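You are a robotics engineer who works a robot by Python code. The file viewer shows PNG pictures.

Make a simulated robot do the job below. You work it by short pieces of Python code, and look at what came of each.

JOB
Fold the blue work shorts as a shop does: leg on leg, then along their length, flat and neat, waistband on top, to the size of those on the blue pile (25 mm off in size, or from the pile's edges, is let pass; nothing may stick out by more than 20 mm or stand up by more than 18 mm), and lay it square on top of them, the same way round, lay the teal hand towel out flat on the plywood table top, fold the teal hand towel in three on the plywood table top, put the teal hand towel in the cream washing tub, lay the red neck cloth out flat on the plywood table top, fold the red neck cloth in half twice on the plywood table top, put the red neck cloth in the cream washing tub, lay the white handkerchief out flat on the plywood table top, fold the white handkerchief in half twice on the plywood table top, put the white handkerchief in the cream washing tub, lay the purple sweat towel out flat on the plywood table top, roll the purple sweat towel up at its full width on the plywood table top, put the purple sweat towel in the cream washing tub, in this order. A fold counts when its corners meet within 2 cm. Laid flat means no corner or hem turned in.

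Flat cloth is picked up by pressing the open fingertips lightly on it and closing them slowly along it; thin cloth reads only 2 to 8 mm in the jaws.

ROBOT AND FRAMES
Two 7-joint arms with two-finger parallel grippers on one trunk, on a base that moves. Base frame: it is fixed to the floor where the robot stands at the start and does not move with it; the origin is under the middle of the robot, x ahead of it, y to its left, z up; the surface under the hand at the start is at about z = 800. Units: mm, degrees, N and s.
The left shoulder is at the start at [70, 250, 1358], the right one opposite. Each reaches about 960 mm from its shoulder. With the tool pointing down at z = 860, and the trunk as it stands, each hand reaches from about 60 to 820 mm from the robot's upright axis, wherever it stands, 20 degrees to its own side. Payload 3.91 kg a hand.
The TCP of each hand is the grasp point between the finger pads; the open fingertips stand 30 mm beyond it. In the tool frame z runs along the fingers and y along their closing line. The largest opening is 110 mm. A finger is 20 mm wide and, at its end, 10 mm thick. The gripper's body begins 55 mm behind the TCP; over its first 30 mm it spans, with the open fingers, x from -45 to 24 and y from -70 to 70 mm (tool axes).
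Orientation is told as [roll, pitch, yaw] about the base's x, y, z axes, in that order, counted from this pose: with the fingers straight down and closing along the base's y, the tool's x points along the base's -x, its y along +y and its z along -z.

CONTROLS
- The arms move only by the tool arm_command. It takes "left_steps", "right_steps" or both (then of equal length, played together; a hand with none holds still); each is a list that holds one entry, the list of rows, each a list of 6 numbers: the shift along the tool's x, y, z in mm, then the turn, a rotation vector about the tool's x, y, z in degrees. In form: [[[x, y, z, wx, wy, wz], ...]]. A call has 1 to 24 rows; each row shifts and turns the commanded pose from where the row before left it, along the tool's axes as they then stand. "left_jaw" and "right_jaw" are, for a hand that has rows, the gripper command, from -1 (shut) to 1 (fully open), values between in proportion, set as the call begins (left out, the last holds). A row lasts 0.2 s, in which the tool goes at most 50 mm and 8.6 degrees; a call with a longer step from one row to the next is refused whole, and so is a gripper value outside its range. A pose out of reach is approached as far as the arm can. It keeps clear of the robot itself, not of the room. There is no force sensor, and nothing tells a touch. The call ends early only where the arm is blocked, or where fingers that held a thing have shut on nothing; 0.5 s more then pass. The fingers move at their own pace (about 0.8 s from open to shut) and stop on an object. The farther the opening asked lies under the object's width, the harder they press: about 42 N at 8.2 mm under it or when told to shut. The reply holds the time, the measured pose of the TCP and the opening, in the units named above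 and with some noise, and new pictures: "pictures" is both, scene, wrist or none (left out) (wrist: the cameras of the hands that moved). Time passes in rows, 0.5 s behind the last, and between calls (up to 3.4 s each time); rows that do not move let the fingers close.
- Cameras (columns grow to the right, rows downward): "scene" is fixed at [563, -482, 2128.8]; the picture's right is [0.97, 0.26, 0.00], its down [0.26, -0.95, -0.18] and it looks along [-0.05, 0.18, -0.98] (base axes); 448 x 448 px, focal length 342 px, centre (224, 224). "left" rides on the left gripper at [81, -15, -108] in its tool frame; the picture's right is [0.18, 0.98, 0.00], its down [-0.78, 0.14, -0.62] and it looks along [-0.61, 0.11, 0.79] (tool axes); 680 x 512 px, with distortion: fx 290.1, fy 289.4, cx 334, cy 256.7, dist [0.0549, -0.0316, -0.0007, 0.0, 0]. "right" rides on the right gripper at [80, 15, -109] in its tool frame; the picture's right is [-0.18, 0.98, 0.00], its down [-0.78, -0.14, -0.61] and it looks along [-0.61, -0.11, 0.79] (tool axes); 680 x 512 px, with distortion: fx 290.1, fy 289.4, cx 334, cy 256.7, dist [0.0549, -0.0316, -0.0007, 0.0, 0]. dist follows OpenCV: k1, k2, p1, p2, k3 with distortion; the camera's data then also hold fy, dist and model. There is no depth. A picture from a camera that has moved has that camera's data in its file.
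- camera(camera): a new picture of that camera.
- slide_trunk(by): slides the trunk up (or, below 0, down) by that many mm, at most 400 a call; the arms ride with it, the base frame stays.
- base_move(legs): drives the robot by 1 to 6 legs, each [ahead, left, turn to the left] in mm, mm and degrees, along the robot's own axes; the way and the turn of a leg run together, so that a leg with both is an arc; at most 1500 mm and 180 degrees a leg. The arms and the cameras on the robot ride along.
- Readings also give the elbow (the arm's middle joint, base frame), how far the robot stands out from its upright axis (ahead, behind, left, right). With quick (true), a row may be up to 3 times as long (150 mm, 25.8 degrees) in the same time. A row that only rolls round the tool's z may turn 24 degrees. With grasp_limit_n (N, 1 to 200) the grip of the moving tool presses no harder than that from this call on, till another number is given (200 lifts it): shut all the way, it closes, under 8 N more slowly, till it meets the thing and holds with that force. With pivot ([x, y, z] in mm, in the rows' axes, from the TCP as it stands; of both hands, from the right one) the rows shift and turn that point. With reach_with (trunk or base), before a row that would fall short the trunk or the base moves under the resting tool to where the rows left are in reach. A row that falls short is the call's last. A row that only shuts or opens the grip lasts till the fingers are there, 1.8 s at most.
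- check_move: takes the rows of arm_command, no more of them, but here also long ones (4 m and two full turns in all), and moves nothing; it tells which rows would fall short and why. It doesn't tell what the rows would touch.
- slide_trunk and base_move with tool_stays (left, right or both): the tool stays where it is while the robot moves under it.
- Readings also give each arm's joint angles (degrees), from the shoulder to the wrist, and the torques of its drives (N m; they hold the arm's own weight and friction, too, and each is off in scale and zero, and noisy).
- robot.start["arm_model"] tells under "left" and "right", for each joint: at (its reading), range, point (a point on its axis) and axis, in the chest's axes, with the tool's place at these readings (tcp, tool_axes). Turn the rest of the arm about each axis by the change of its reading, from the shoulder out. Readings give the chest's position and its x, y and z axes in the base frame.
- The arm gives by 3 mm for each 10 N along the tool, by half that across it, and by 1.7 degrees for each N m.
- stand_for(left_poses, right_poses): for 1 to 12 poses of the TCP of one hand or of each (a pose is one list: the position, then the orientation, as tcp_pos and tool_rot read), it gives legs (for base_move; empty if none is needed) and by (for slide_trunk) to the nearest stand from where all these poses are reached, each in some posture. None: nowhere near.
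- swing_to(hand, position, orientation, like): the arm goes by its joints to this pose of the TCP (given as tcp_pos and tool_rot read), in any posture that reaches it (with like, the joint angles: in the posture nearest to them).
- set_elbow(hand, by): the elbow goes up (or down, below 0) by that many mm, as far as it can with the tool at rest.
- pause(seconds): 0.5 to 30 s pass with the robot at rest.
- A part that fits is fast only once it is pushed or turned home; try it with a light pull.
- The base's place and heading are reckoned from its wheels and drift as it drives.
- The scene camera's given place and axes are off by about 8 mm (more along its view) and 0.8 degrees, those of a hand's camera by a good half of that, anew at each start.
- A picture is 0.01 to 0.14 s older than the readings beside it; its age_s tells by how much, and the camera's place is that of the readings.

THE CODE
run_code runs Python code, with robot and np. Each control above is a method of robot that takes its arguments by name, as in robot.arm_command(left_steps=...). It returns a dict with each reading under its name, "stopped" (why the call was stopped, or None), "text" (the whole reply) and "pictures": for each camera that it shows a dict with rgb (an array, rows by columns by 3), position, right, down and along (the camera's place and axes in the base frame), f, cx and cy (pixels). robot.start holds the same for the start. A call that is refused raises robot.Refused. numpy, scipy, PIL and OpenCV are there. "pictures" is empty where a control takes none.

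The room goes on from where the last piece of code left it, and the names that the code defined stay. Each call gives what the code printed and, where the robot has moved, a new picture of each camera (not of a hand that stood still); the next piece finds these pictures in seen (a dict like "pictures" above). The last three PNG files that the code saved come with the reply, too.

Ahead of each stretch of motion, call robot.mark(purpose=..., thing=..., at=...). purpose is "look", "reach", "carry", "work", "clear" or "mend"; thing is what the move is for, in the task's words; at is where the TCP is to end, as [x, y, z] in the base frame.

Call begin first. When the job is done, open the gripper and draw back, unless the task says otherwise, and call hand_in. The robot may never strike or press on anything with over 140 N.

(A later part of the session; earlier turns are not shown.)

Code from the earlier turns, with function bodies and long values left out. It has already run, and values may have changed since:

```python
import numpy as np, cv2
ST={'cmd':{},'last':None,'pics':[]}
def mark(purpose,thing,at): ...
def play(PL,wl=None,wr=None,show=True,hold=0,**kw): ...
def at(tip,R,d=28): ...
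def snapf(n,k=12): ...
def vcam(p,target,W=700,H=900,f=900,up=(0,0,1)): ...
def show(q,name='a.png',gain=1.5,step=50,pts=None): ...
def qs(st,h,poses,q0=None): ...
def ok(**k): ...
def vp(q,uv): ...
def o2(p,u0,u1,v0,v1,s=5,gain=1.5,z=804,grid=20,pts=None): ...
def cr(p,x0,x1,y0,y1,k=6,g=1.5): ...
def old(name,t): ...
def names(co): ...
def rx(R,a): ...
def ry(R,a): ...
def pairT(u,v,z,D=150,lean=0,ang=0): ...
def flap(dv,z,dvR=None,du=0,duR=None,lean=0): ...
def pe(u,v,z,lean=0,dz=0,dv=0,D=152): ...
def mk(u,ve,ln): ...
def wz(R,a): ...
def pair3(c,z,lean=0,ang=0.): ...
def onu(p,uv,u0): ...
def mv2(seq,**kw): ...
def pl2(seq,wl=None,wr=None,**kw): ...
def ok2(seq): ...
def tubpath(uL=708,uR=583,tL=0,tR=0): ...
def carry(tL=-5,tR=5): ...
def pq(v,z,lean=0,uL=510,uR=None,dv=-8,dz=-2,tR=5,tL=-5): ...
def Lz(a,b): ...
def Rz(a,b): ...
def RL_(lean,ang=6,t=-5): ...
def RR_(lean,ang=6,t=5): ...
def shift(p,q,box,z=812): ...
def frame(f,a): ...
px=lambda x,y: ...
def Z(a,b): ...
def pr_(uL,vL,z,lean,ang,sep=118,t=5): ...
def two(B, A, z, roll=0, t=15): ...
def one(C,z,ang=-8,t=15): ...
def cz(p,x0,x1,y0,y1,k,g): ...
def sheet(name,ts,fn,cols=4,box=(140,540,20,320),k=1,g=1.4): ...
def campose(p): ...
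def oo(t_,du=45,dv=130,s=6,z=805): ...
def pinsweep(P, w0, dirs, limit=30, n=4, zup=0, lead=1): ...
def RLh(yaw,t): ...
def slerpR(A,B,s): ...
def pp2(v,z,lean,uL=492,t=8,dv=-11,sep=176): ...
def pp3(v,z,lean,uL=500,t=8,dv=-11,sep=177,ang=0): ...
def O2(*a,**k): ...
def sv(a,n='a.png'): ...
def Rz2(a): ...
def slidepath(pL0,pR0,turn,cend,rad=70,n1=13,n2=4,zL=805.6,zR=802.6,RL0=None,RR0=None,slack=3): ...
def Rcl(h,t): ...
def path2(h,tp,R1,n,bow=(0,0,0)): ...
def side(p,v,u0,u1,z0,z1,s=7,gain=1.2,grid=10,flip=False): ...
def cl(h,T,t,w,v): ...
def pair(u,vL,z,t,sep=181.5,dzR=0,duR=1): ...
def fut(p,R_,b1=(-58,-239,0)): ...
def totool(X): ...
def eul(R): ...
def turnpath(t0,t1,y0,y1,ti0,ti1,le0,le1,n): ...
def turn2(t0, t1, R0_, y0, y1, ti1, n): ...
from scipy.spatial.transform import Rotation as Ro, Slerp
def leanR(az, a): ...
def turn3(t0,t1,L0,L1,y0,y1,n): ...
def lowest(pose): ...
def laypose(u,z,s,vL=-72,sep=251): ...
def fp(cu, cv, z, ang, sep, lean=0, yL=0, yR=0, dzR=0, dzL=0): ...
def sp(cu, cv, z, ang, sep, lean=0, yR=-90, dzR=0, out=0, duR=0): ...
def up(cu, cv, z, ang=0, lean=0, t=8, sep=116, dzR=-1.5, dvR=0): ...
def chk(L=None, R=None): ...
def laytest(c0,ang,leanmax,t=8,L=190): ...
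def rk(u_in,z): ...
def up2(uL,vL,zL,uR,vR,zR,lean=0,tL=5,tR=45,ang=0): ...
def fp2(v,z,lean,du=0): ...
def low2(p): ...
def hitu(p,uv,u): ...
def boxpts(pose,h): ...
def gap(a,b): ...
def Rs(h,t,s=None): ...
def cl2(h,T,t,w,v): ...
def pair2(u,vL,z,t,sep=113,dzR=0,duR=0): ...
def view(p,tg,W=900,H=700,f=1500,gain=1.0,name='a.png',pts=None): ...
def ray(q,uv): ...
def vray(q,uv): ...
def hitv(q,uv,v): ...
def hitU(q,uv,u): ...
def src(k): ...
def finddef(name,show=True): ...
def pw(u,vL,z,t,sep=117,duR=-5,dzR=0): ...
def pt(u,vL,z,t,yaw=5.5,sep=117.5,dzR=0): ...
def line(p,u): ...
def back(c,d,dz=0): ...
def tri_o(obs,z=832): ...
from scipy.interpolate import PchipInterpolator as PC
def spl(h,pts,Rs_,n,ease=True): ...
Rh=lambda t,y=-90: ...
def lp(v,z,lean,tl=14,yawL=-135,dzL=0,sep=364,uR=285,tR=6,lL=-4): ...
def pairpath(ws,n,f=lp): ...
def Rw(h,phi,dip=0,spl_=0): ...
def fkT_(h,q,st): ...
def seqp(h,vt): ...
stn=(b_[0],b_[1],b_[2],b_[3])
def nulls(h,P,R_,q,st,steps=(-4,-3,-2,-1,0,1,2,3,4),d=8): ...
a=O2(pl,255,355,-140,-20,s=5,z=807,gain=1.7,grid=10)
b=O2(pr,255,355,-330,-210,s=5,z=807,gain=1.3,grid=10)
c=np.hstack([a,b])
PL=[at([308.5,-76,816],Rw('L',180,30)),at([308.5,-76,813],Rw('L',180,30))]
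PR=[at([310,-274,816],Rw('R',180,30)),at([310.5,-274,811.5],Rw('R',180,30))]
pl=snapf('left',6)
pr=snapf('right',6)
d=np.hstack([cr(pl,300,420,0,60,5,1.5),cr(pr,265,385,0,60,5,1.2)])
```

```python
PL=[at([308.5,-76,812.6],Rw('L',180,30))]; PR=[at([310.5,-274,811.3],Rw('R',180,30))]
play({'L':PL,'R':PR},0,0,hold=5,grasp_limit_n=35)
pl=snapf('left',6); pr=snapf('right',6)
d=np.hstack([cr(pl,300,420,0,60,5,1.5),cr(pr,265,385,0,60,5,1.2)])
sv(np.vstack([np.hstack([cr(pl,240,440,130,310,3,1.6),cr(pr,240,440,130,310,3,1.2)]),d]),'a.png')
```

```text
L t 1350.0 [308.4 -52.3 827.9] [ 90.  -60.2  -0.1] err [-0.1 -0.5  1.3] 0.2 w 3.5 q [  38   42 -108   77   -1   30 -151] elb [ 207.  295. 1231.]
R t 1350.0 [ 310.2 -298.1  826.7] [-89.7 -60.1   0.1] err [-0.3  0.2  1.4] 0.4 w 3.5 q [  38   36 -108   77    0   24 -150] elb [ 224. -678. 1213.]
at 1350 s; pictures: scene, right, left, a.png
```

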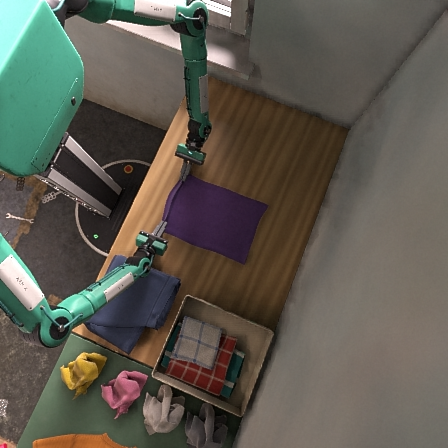

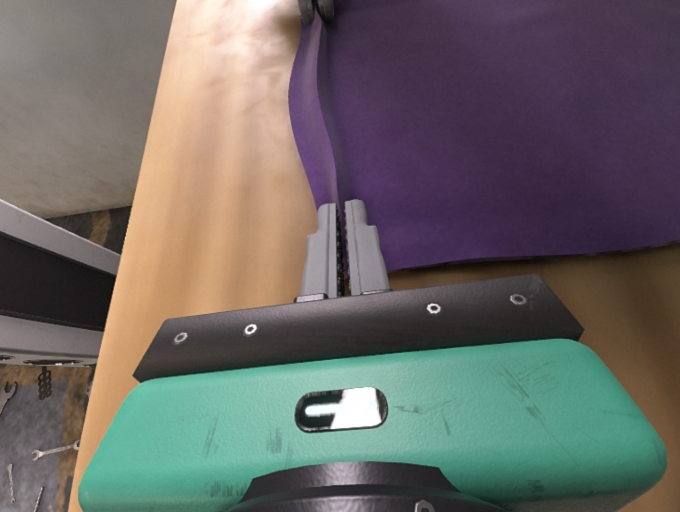

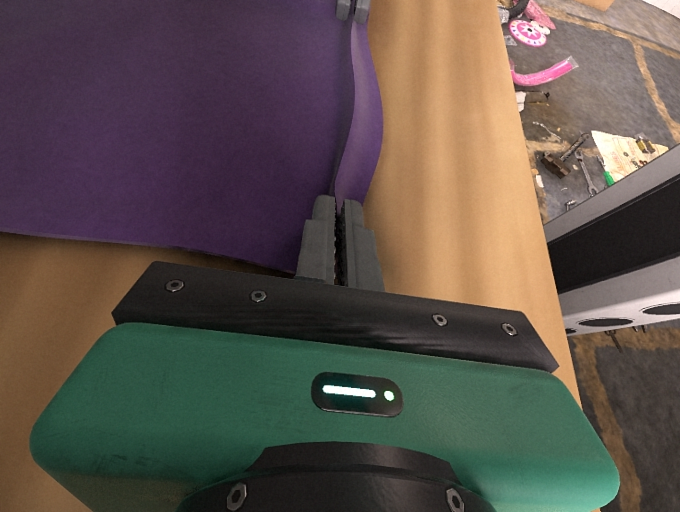

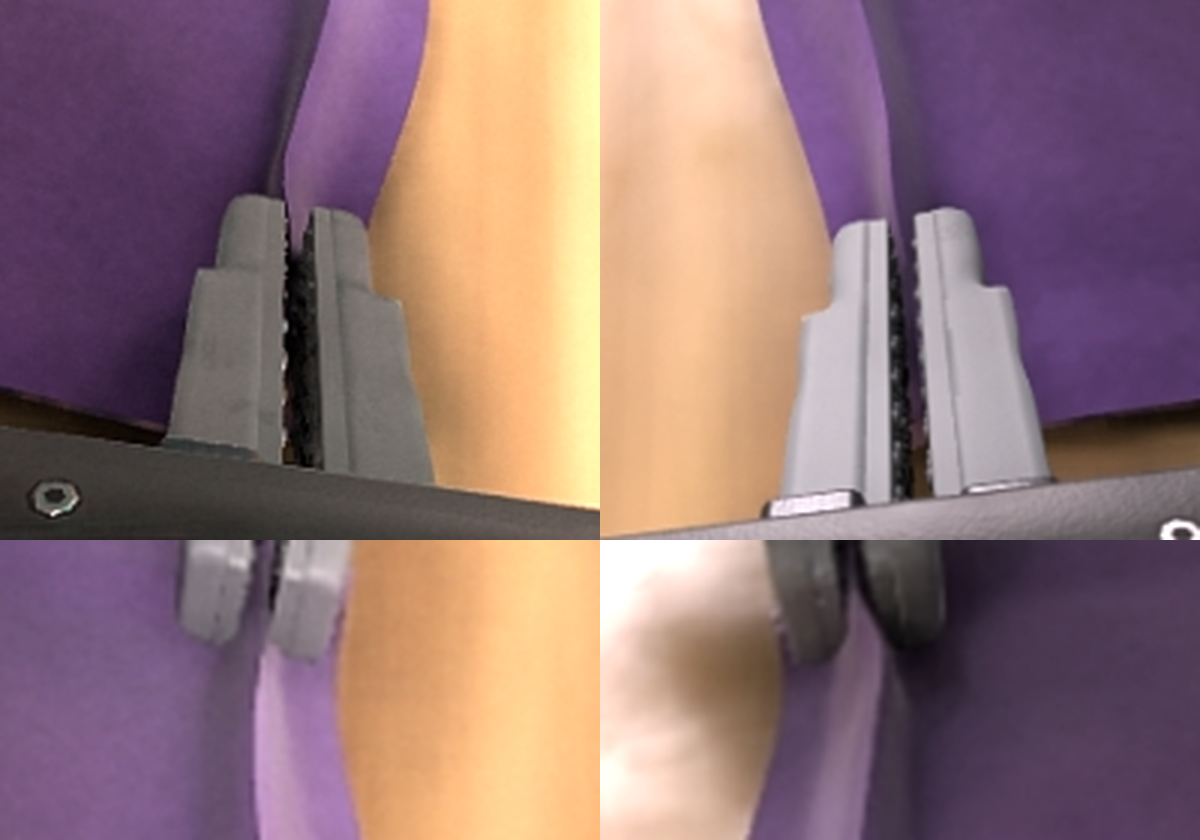

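```python
def wpath(h,keys,n):
    # keys: rows (u,v,z,phi,dip); returns n poses along a pchip through them (uniform in key index)
    K=np.array(keys,float);f=PC(np.linspace(0,1,len(K)),K);out=[]
    for i in range(1,n+1):
        k=f(i/n);out.append(at(k[:3],Rw(h,k[3],k[4])))
    return out
def maxstep(h,P):
    p0,R_=ST['cmd'][h];m=[0,0]
    for p,Rm in P:
        m=[max(m[0],np.linalg.norm(p-p0)),max(m[1],np.degrees(Ro.from_matrix(R_.T@Rm).magnitude()))];p0,R_=p,Rm
    return np.round(m,1)
mark('work','purple sweat towel',[390,-44,950])
PL=wpath('L',[(308.5,-76,813,180,30),(322,-73,850,178,25),(355,-70,905,166,12),(388,-68,950,150,0)],9)
PR=wpath('R',[(310.5,-274,812,180,30),(323,-277,849,178,25),(355,-280,904,166,12),(387,-282,949,150,0)],9)
print(maxstep('L',PL),maxstep('R',PR),[round(low2(p)) for p in PR])
if ok(L=PL,R=PR):
    play({'L':PL,'R':PR})
    pl=snapf('left',4); pr=snapf('right',4)
    sv(np.hstack([cr(pl,190,490,0,310,2,1.6),cr(pr,190,490,0,310,2,1.2)]),'a.png')
```

```text
[21.2  7. ] [21.  7.] [823, 832, 841, 850, 856, 862, 867, 871, 874]
6 rows: every row is in reach
L t 1352.3 [388.9 -42.7 950.2] [ 89.7 -90.1  29.9] err [ 0.9 -2.7  0.2] 0.3 w 3.5 q [  43   42 -106   71   13   63 -124] elb [ 231.  298. 1253.]
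R t 1352.3 [ 387.4 -307.5  949.5] [-89.6 -90.2 -30. ] err [0.4 2.5 0.5] 0.3 w 3.5 q [  44   37 -106   73   15   57 -125] elb [ 247. -685. 1239.]
at 1352 s; pictures: scene, right, left, a.png
```

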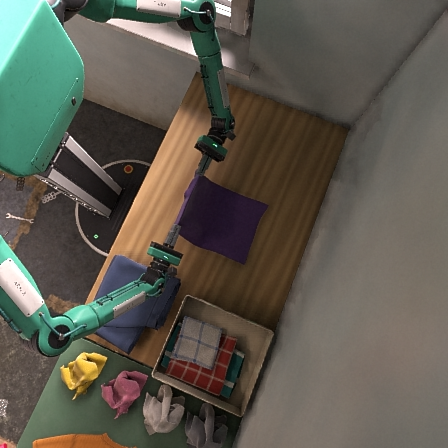

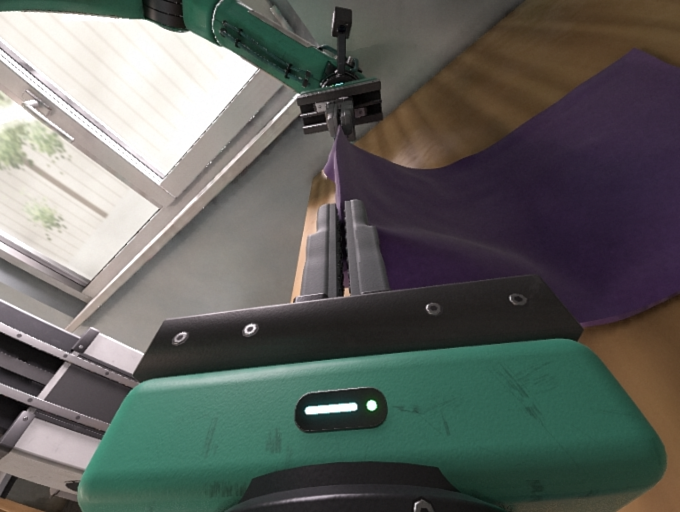

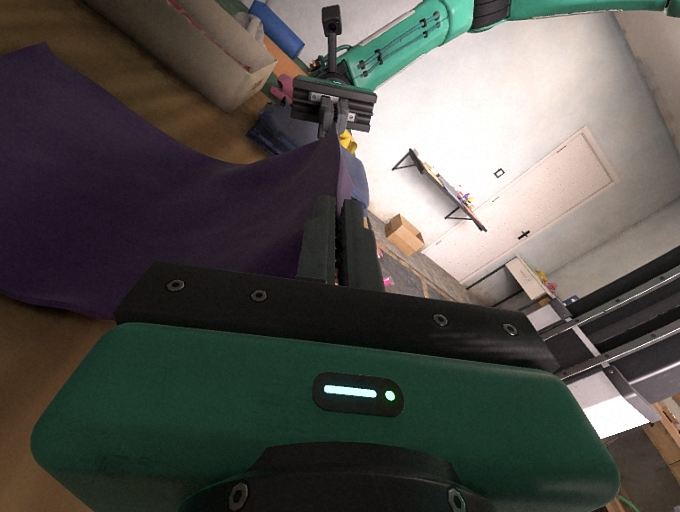

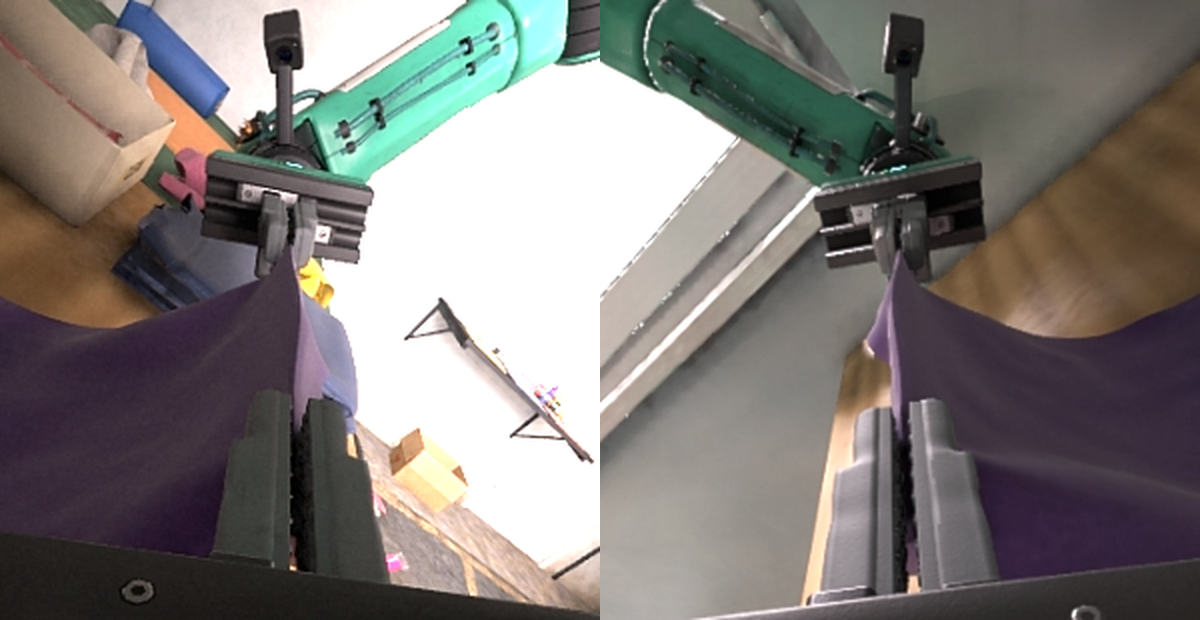

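```python
def rollrows(h,tp,ph0,ph1,dip,step=16):
    n=int(np.ceil(abs(ph1-ph0)/step));return [at(tp,Rw(h,ph0+(ph1-ph0)*i/n,dip)) for i in range(1,n+1)]
tL=[388,-69.3,950];tR=[387,-280.7,949]
PL=[at(tL,Rw('L',143,0))]+rollrows('L',tL,143,0,0); PR=[at(tR,Rw('R',143,0))]+rollrows('R',tR,143,0,0)
print(min(low2(p) for p in PR))
print(chk(L=PL,R=PR))
if 'every row is in reach' in chk(L=PL,R=PR):
    play({'L':PL,'R':PR})
    pl=snapf('left',4); pr=snapf('right',4)
    sv(np.hstack([cr(pl,190,490,0,310,2,1.6),cr(pr,190,490,0,310,2,1.2)]),'a.png')
```

```text
845.9498558580825
every row is in reach
L t 1354.9 [387.9 -43.4 951. ] [-89.9  90.1   0.1] err [-0.1 -2.1  1. ] 0.2 w 3.2 q [  53   39 -124   71   28   66   17] elb [ 272.  282. 1278.]
R t 1354.9 [ 386.9 -307.2  949.6] [89.8 89.9 -0.4] err [-0.1  1.5  0.6] 0.4 w 3.2 q [  53   34 -124   73   33   60   14] elb [ 288. -667. 1267.]
at 1355 s; pictures: scene, right, left, a.png
```

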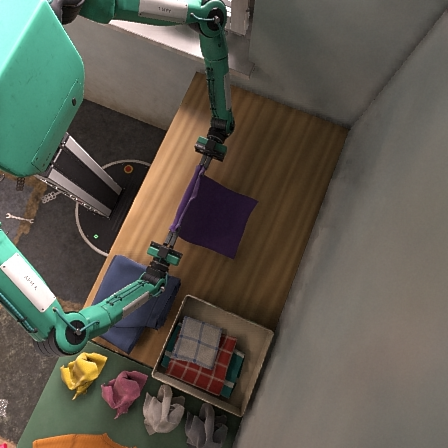

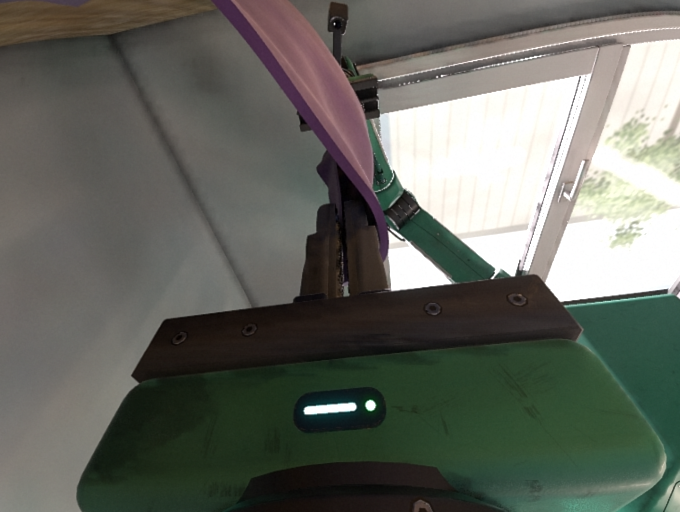

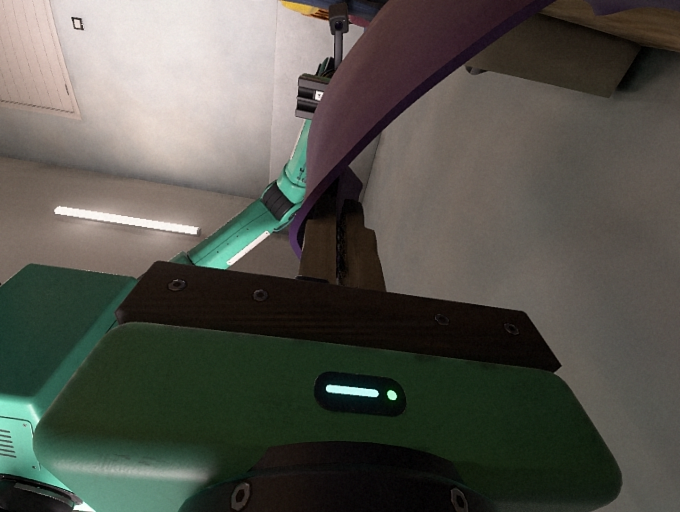

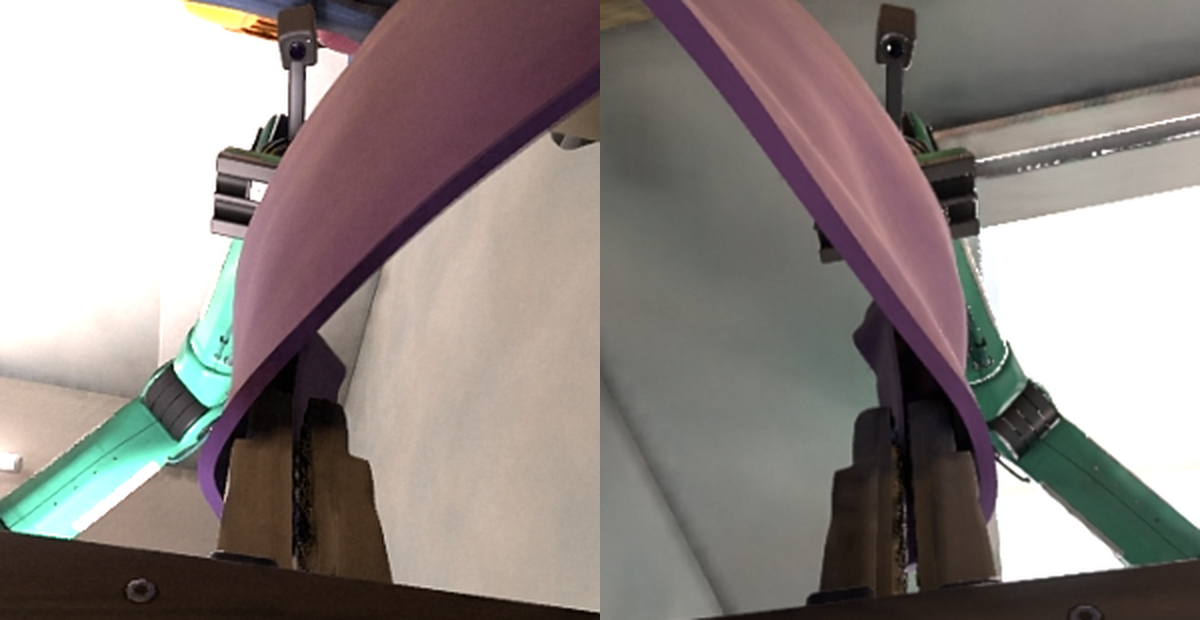

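```python
PL=rollrows('L',tL,0,-230,0,10); PR=rollrows('R',tR,0,-230,0,10)
print(chk(L=PL,R=PR))
print(chk(R=PR))
print(ST['last']['text'][-700:])
ps=snapf('scene',8)
sv(O2(ps,280,680,-380,20,s=2,z=900,gain=1.4,grid=20),'a.png')
```

```text
left hand would fall short: row 17, 18, 19, 20, 21, 22, 23 (row 17: joint 3, 7 at its end (1 is at the shoulder); short by 1.0 mm and 5.0 degrees; another posture of the arm reaches the last pose; with reach_with the robot looks for a place from which the rows are in reach)
right hand would fall short: row 18, 19, 20, 21, 22, 23 (row 18: joint 3, 7 at its end (1 is at the shoulder); short by 2.0 mm and 12.0 degrees; another posture of the arm reaches the last pose; with reach_with the robot looks for a place from which the rows are in reach)
right hand would fall short: row 18, 19, 20, 21, 22, 23 (row 18: joint 3, 7 at its end (1 is at the shoulder); short by 2.0 mm and 12.0 degrees; another posture of the arm reaches the last pose; with reach_with the robot looks for a place from which the rows are in reach)
28, 0.99, 0.22]
left_elbow: [306.1, 244.1, 1277.9]
right_tcp_pos: [343.5, -355.1, 949.6]
right_tool_rot: [-79.7, -89.6, 162.0]
right_width: 3.2
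right_joint angles: [53.1, 33.9, -124.1, 73.4, 32.6, 60.0, 14.1]
right_joint torques: [24.36, 6.92, 3.66, 0.38, 0.05, 1.41, 0.05]
right_elbow: [198.9, -699.0, 1266.9]
left joints allow a turn about the tool's z of: [230.0, -160.0]
right joints allow a turn about the tool's z of: [160.0, -230.0]
trunk travel left (down, up): [-916.0, 24.0]
robot x, y, heading: [-71.9, -200.8, -7.5]
stands out: [490.0, 290.0, 570.0, 540.0]
chest position: [-68.9, -200.4, 1480.5]
chest axes: [[0.9915, -0.1304, -0.0032], [0.1304, 0.9915, -0.0001], [0.0032, -0.0003, 1.0]]
at 1355 s; pictures: scene, _o.png, a.png
```

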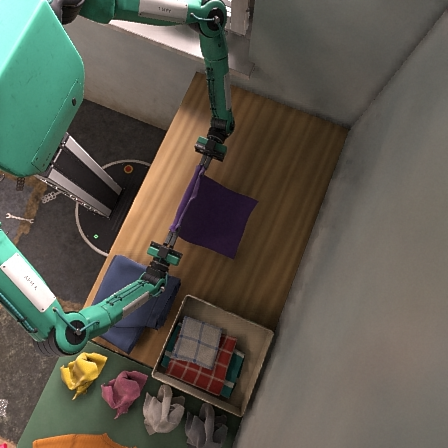

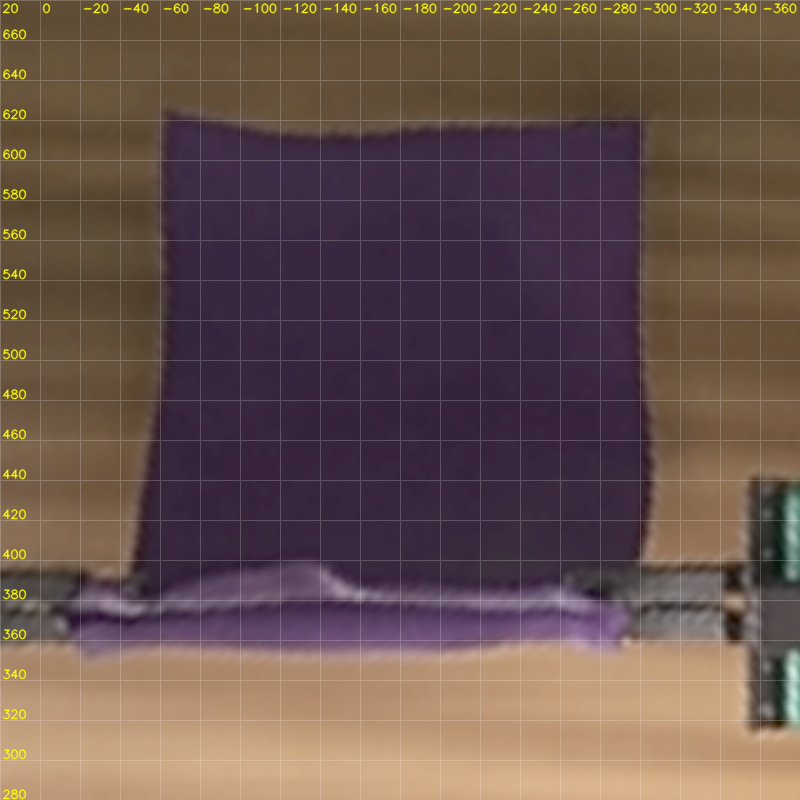

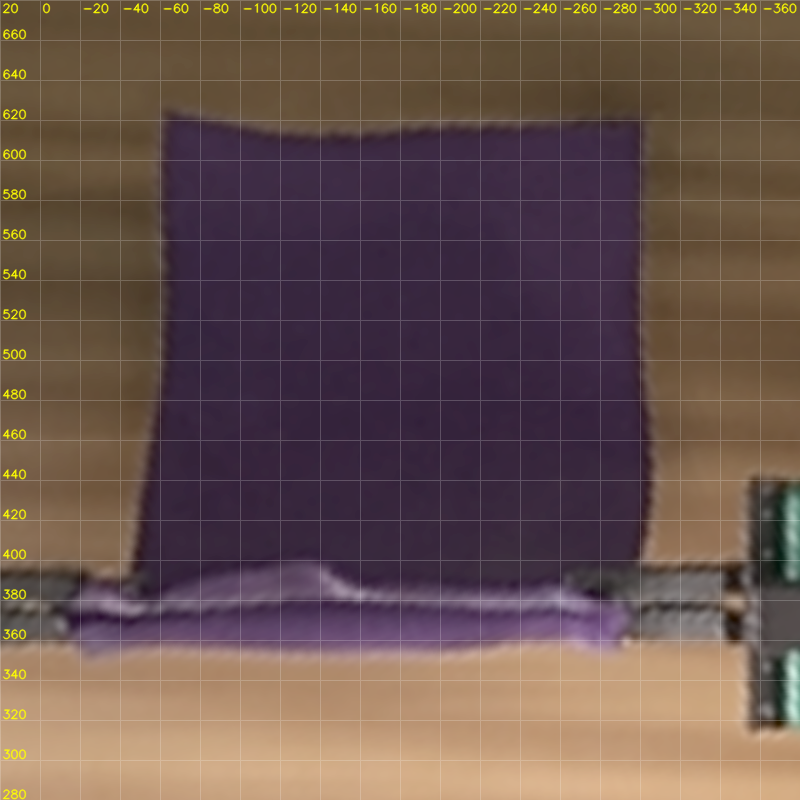

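```python
PL=rollrows('L',tL,0,-135,0,15); PR=rollrows('R',tR,0,-135,0,15)
t_=chk(L=PL,R=PR);print(t_)
if 'every row is in reach' in t_:
    play({'L':PL,'R':PR})
    pl=snapf('left',4); pr=snapf('right',4); ps=snapf('scene',8)
    o=O2(ps,280,680,-380,20,s=2,z=950,gain=1.4,grid=20)
    sv(np.hstack([cr(pl,190,490,0,310,2,1.6),cr(pr,190,490,0,310,2,1.2)]),'a.png')
```

```text
every row is in reach
L t 1357.5 [388.2 -43.  950.6] [ 89.9 -90.1 -45. ] err [ 0.2 -1.7  0.6] 0.1 w 3.2 q [  55   38 -129   71   32   67  150] elb [ 283.  274. 1285.]
R t 1357.5 [ 386.2 -306.8  949.4] [-90.1 -90.   45.3] err [-0.8  1.9  0.4] 0.3 w 3.2 q [  55   32 -129   74   37   62  147] elb [ 301. -659. 1274.]
at 1358 s; pictures: scene, right, left, _o.png, a.png
```

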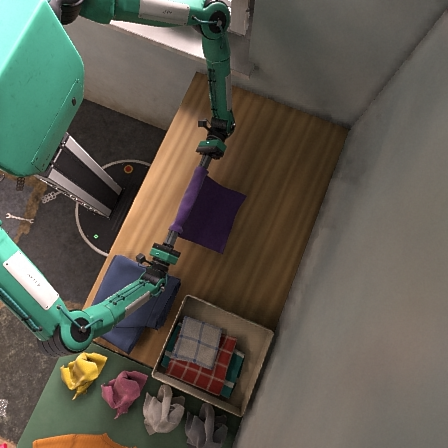

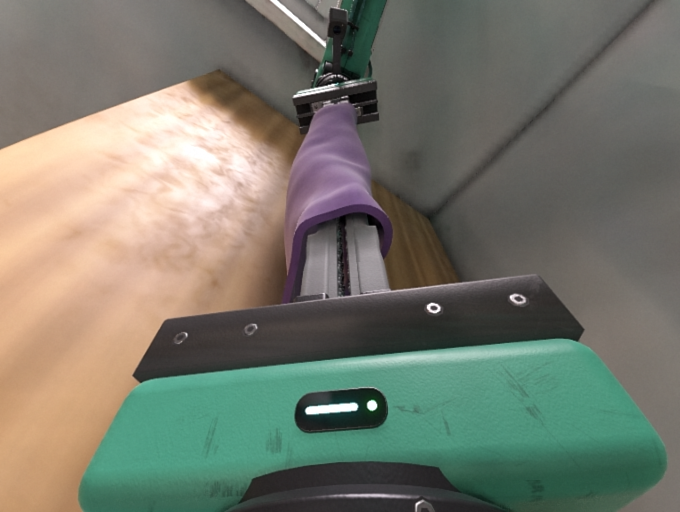

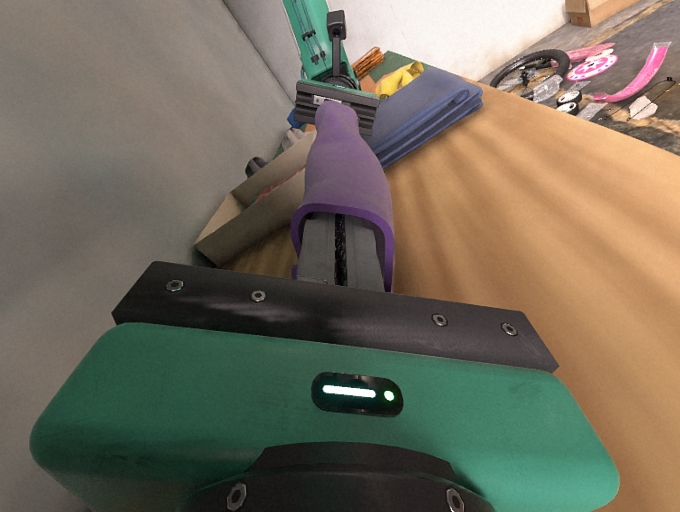

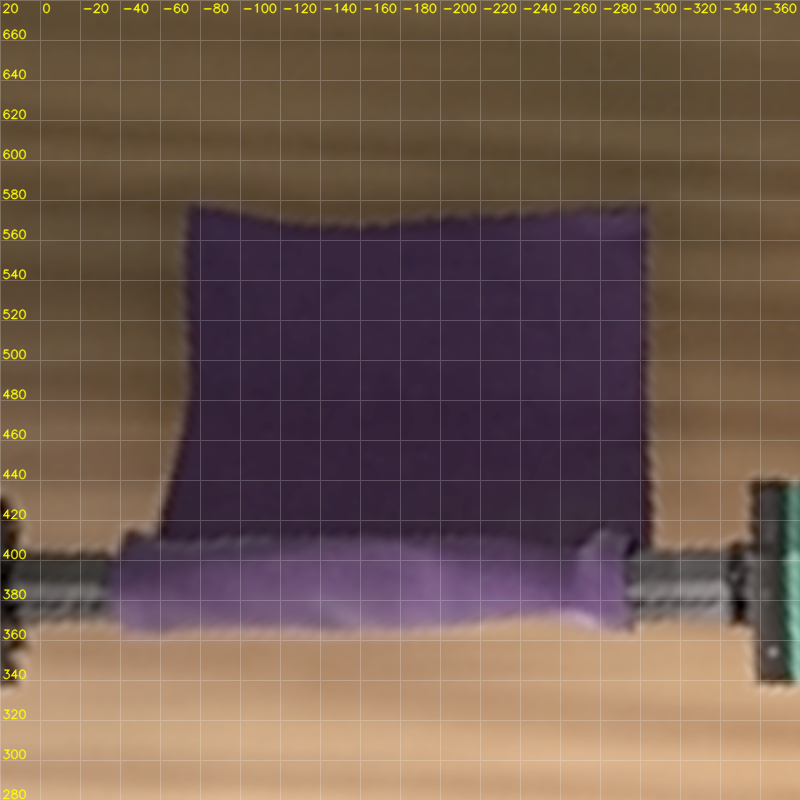

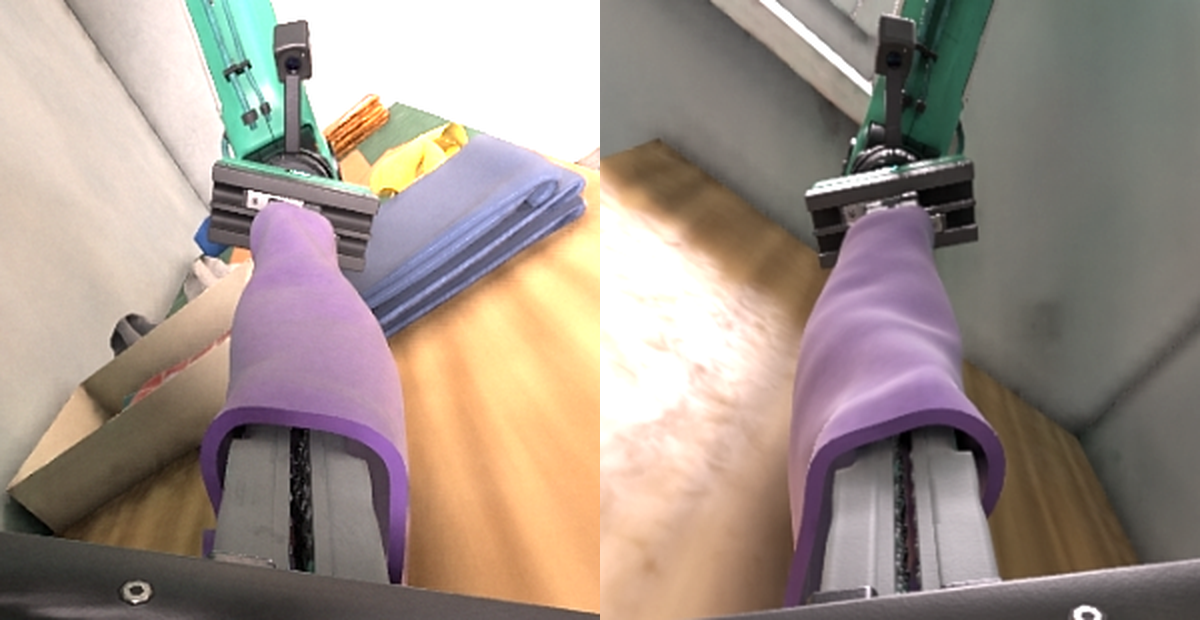

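```python
mark('work','purple sweat towel',[312,-50,840])
PL=wpath('L',[(388,-69.3,950,-135,0),(362,-70.5,918,-149,8),(334,-72.5,872,-165,17),(313,-75.5,829,-180,25)],10)
PR=wpath('R',[(387,-280.7,949,-135,0),(362,-279.5,917,-149,8),(334,-277.5,871,-165,17),(312,-274.5,828,-180,25)],10)
print(maxstep('L',PL),maxstep('R',PR),[round(low2(p)) for p in PR])
t_=chk(L=PL,R=PR);print(t_)
```

```text
[15.8  5.6] [15.8  5.6] [864, 860, 856, 851, 846, 840, 835, 830, 826, 822]
left hand would fall short: row 10 (row 10: joint 3, 7 at its end (1 is at the shoulder); short by 13.0 mm and 5.0 degrees; another posture of the arm reaches the last pose; with reach_with the robot looks for a place from which the rows are in reach)
at 1358 s; pictures: scene
```

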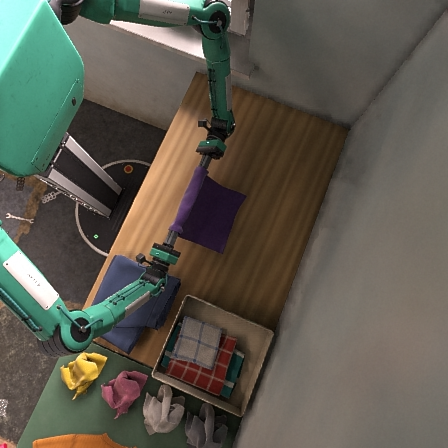

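```python
def mk(phf,dip,uf=313):
    PL=wpath('L',[(388,-69.3,950,-135,0),(362,-70.5,918,-135+(phf+135)*.33,dip*.33),((362+uf)/2-3,-72.5,872,-135+(phf+135)*.67,dip*.67),(uf,-75.7,829,phf,dip)],10)
    PR=wpath('R',[(387,-280.7,949,-135,0),(362,-279.5,917,-135+(phf+135)*.33,dip*.33),((362+uf)/2-3,-277.5,871,-135+(phf+135)*.67,dip*.67),(uf-1,-274.3,828,phf,dip)],10)
    return PL,PR
for phf,dip in [(-175,26),(-172,26),(-170,27),(-167,28)]:
    PL,PR=mk(phf,dip);print(phf,dip,round(low2(PR[-1])),chk(L=PL,R=PR)[:150])
    for h,P in (('L',PL),('R',PR)):
        o=qs(stn,h,P);print('   ',h,o[-1][0].round(),round(o[-1][1],1),o[-1][3][3].round())
```

```text
-175 26 819 every row is in reach
    L [  57.   30. -146.   76.   51.   44.  172.] 0.0 [ 311.  234. 1277.]
    R [  54.   27. -139.   77.   51.   36.  172.] 0.0 [ 309. -630. 1258.]
-172 26 816 every row is in reach
    L [  55.   33. -142.   76.   46.   42.  172.] 0.0 [ 298.  247. 1273.]
    R [  53.   28. -137.   77.   47.   35.  171.] 0.0 [ 302. -636. 1255.]
-170 27 815 every row is in reach
    L [  54.   34. -138.   77.   42.   39.  172.] 0.0 [ 291.  255. 1272.]
    R [  53.   29. -136.   78.   47.   34.  169.] 0.0 [ 302. -638. 1256.]
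-167 28 814 every row is in reach
    L [  54.   35. -137.   78.   40.   37.  170.] 0.0 [ 288.  260. 1272.]
    R [  53.   29. -136.   79.   47.   32.  166.] 0.0 [ 302. -641. 1257.]
at 1358 s; pictures: scene
```

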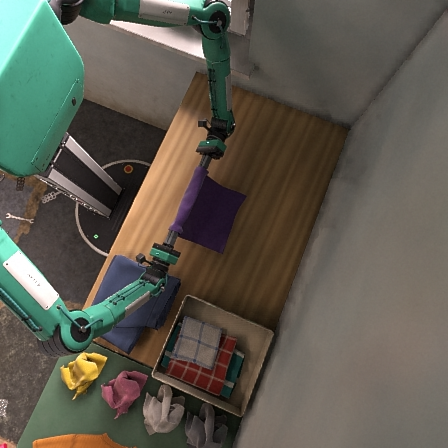

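```python
PL,PR=mk(-170,27)
play({'L':PL,'R':PR})
pl=snapf('left',4); pr=snapf('right',4); ps=snapf('scene',8)
o=O2(ps,240,620,-380,20,s=2,z=825,gain=1.4,grid=20)
sv(np.hstack([cr(pl,190,490,0,310,2,1.6),cr(pr,190,490,0,310,2,1.2)]),'a.png')
```

```text
L t 1360.0 [312.6 -51.4 841.5] [ 85.5 -62.9  -9.1] err [-0.4 -0.7 -0.2] 0.3 w 3.2 q [  54   34 -139   77   42   39  171] elb [ 289.  256. 1272.]
R t 1360.0 [ 311.7 -299.6  840.8] [-85.3 -62.7   8.9] err [-0.3 -0.3  0.1] 0.1 w 3.2 q [  54   29 -137   78   48   34  168] elb [ 302. -638. 1258.]
at 1360 s; pictures: scene, right, left, _o.png, a.png
```

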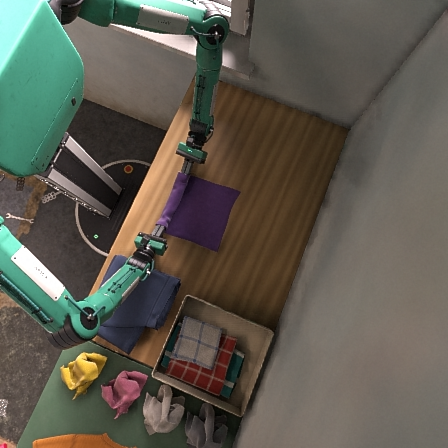

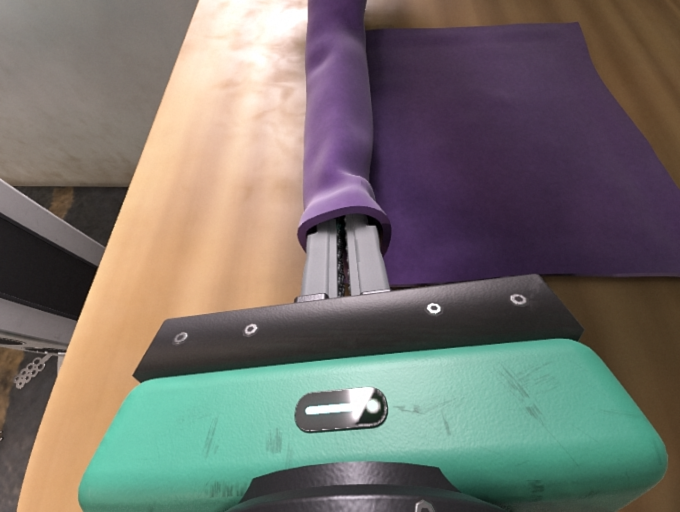

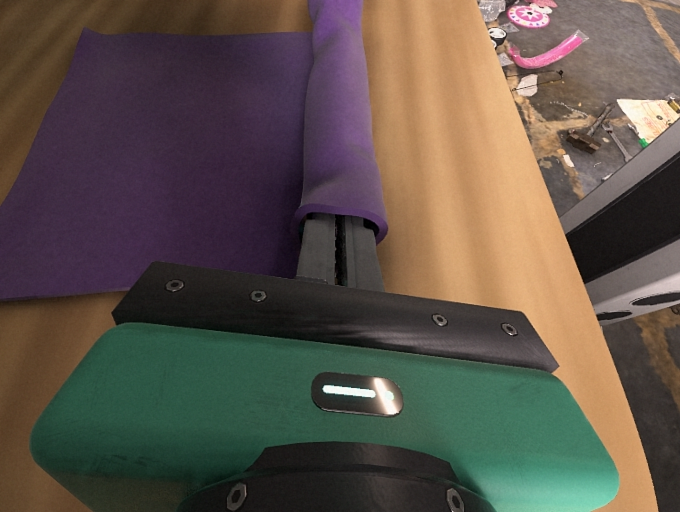

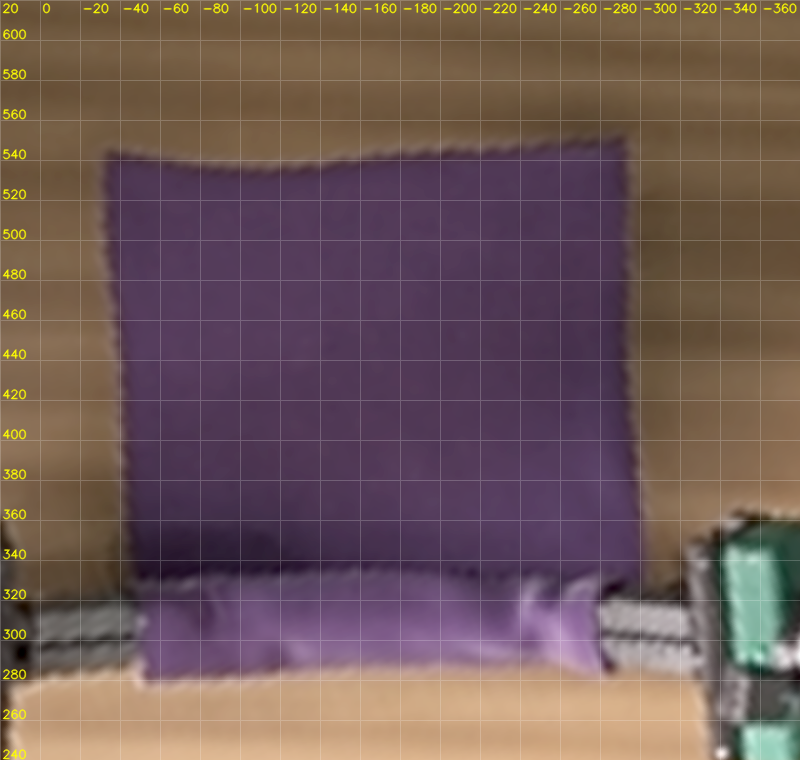

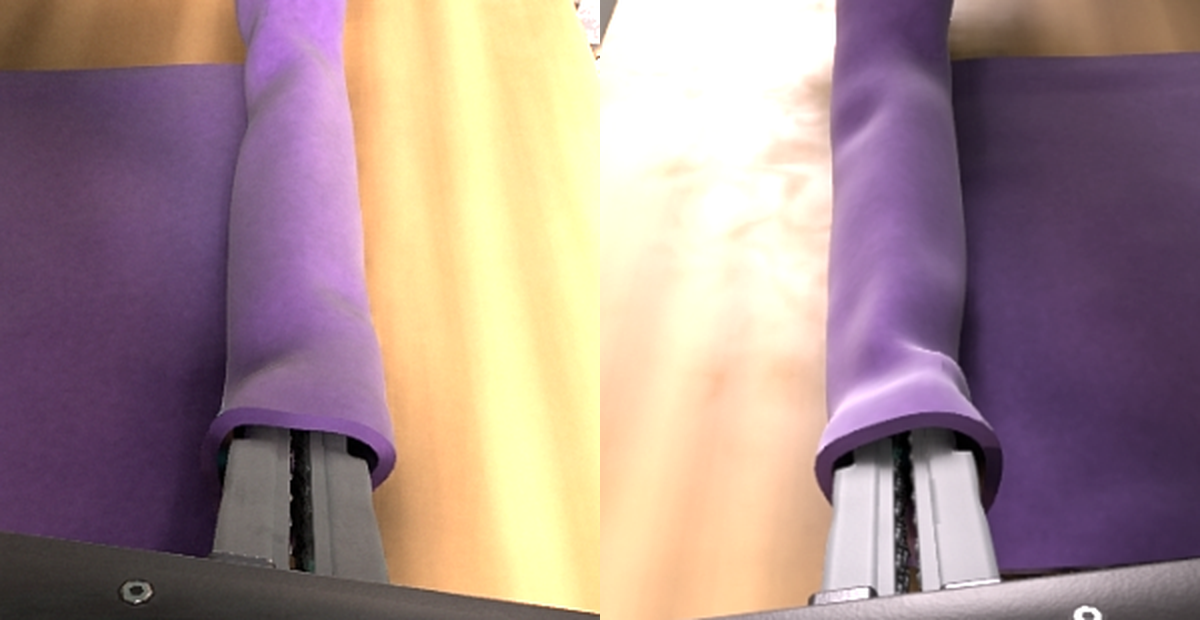

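```python
mark('work','purple sweat towel',[312,-335,868])
PL=[at([313,-76,825.5],Rw('L',-170,27))]*3
PR=[at([312,-274.3,825],Rw('R',-170,27))]*3
play({'L':PL,'R':PR},None,10.5)
PR=wpath('R',[(312,-274.3,825,-170,27),(312,-284,830,-170,28),(312,-297,838,-170,30),(312,-312,850,-170,32)],6)
t_=chk(R=PR);print(t_,[round(low2(p)) for p in PR])
if 'every row' in t_:
    play({'R':PR})
pl=snapf('left',4); pr=snapf('right',4); ps=snapf('scene',8)
o=O2(ps,240,620,-380,20,s=2,z=825,gain=1.4,grid=20)
sv(np.hstack([cr(pl,190,490,0,310,2,1.6),cr(pr,190,490,0,310,2,1.2)]),'a.png')
```

```text
L t 1361.0 [313.8 -51.3 838.3] [ 85.5 -62.8  -9.1] err [ 0.8 -0.2  0.1] 0.2 w 3.2 q [  54   34 -139   76   42   39  171] elb [ 289.  254. 1270.]
R t 1361.0 [ 312.3 -299.2  838. ] [-85.3 -62.7   8.8] err [0.3 0.1 0.3] 0.2 w 10.2 q [  53   28 -137   78   48   34  168] elb [ 302. -636. 1256.]
every row is in reach [815, 819, 824, 831, 838, 846]
R t 1362.7 [ 311.9 -335.3  864.8] [-84.7 -57.5   8.3] err [-0.1  0.5 -0. ] 0.2 w 10.2 q [  59   34 -139   86   49   28  166] elb [ 306. -671. 1294.]
at 1363 s; pictures: scene, right, left, _o.png, a.png
```

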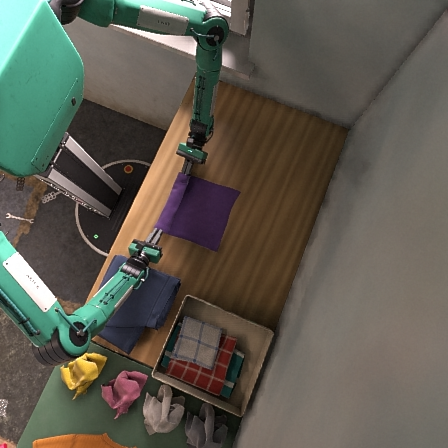

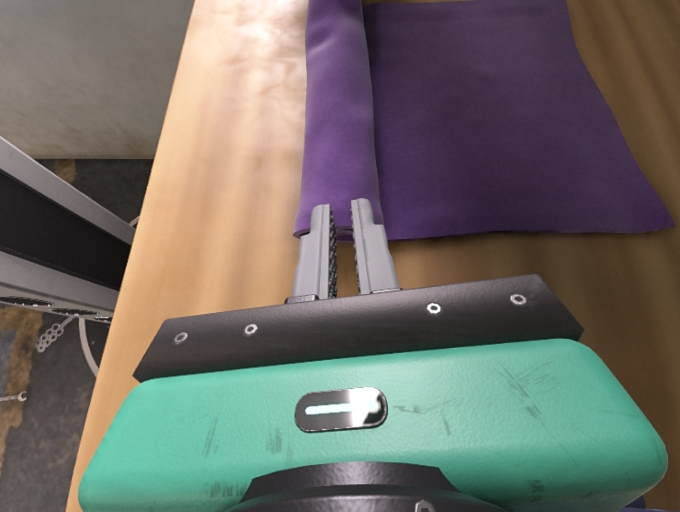

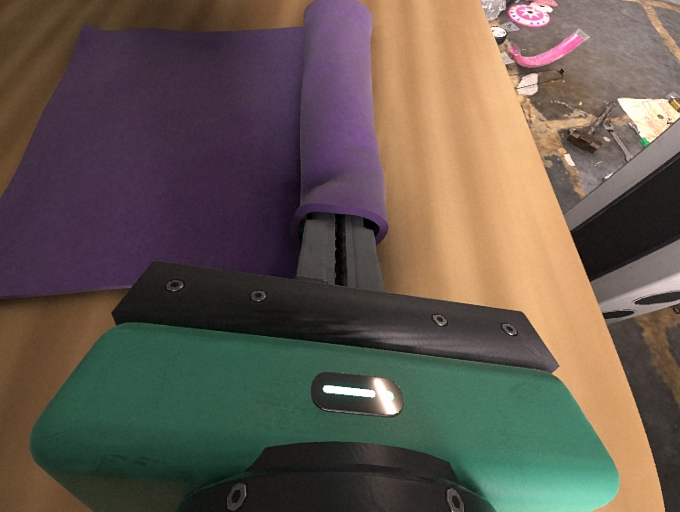

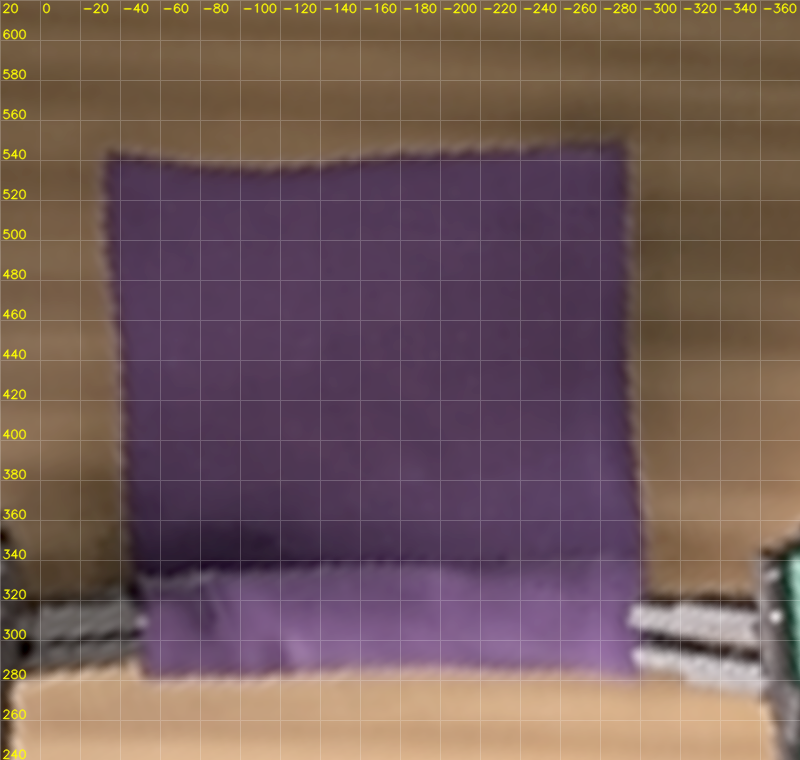

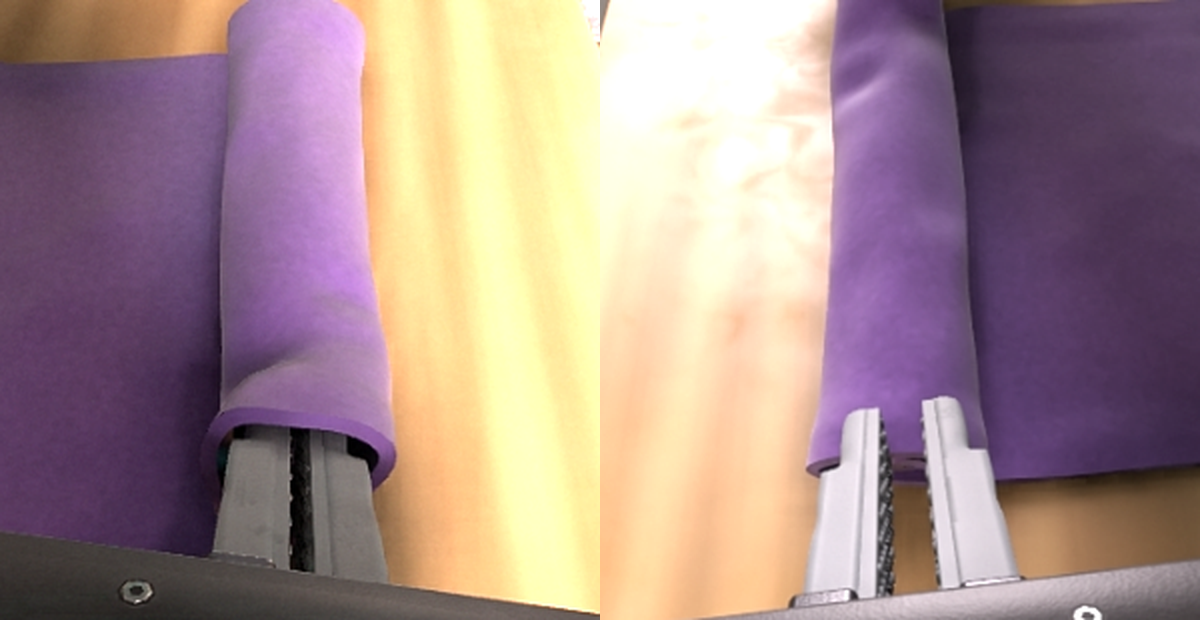

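```python
mark('reach','purple sweat towel',[285,-240,875])
PR=wpath('R',[(312,-312,850,-170,32),(311,-320,866,-148,36),(308,-324,878,-122,40),(304,-322,884,-96,44)],10)
print(maxstep('R',PR),[round(low2(p)) for p in PR])
t_=chk(R=PR);print(t_)
if 'every row' in t_:
    play({'R':PR})
    pr=snapf('right',8)
    q=vcam(pr,[312,-305,818],900,700,1500,[0,0,1]);show(q,'/tmp/a.png',gain=1.4)
```

```text
[6.3 8.1] [848, 850, 853, 856, 860, 864, 869, 875, 881, 888]
every row is in reach
R t 1365.1 [ 304.2 -342.2  903.6] [-8.2 -5.7 45.7] err [ 0.2 -0.1  0.1] 0.3 w 10.2 q [  60   43 -129  100   21    3  115] elb [ 279. -719. 1318.]
at 1365 s; pictures: scene, right, a.png
```

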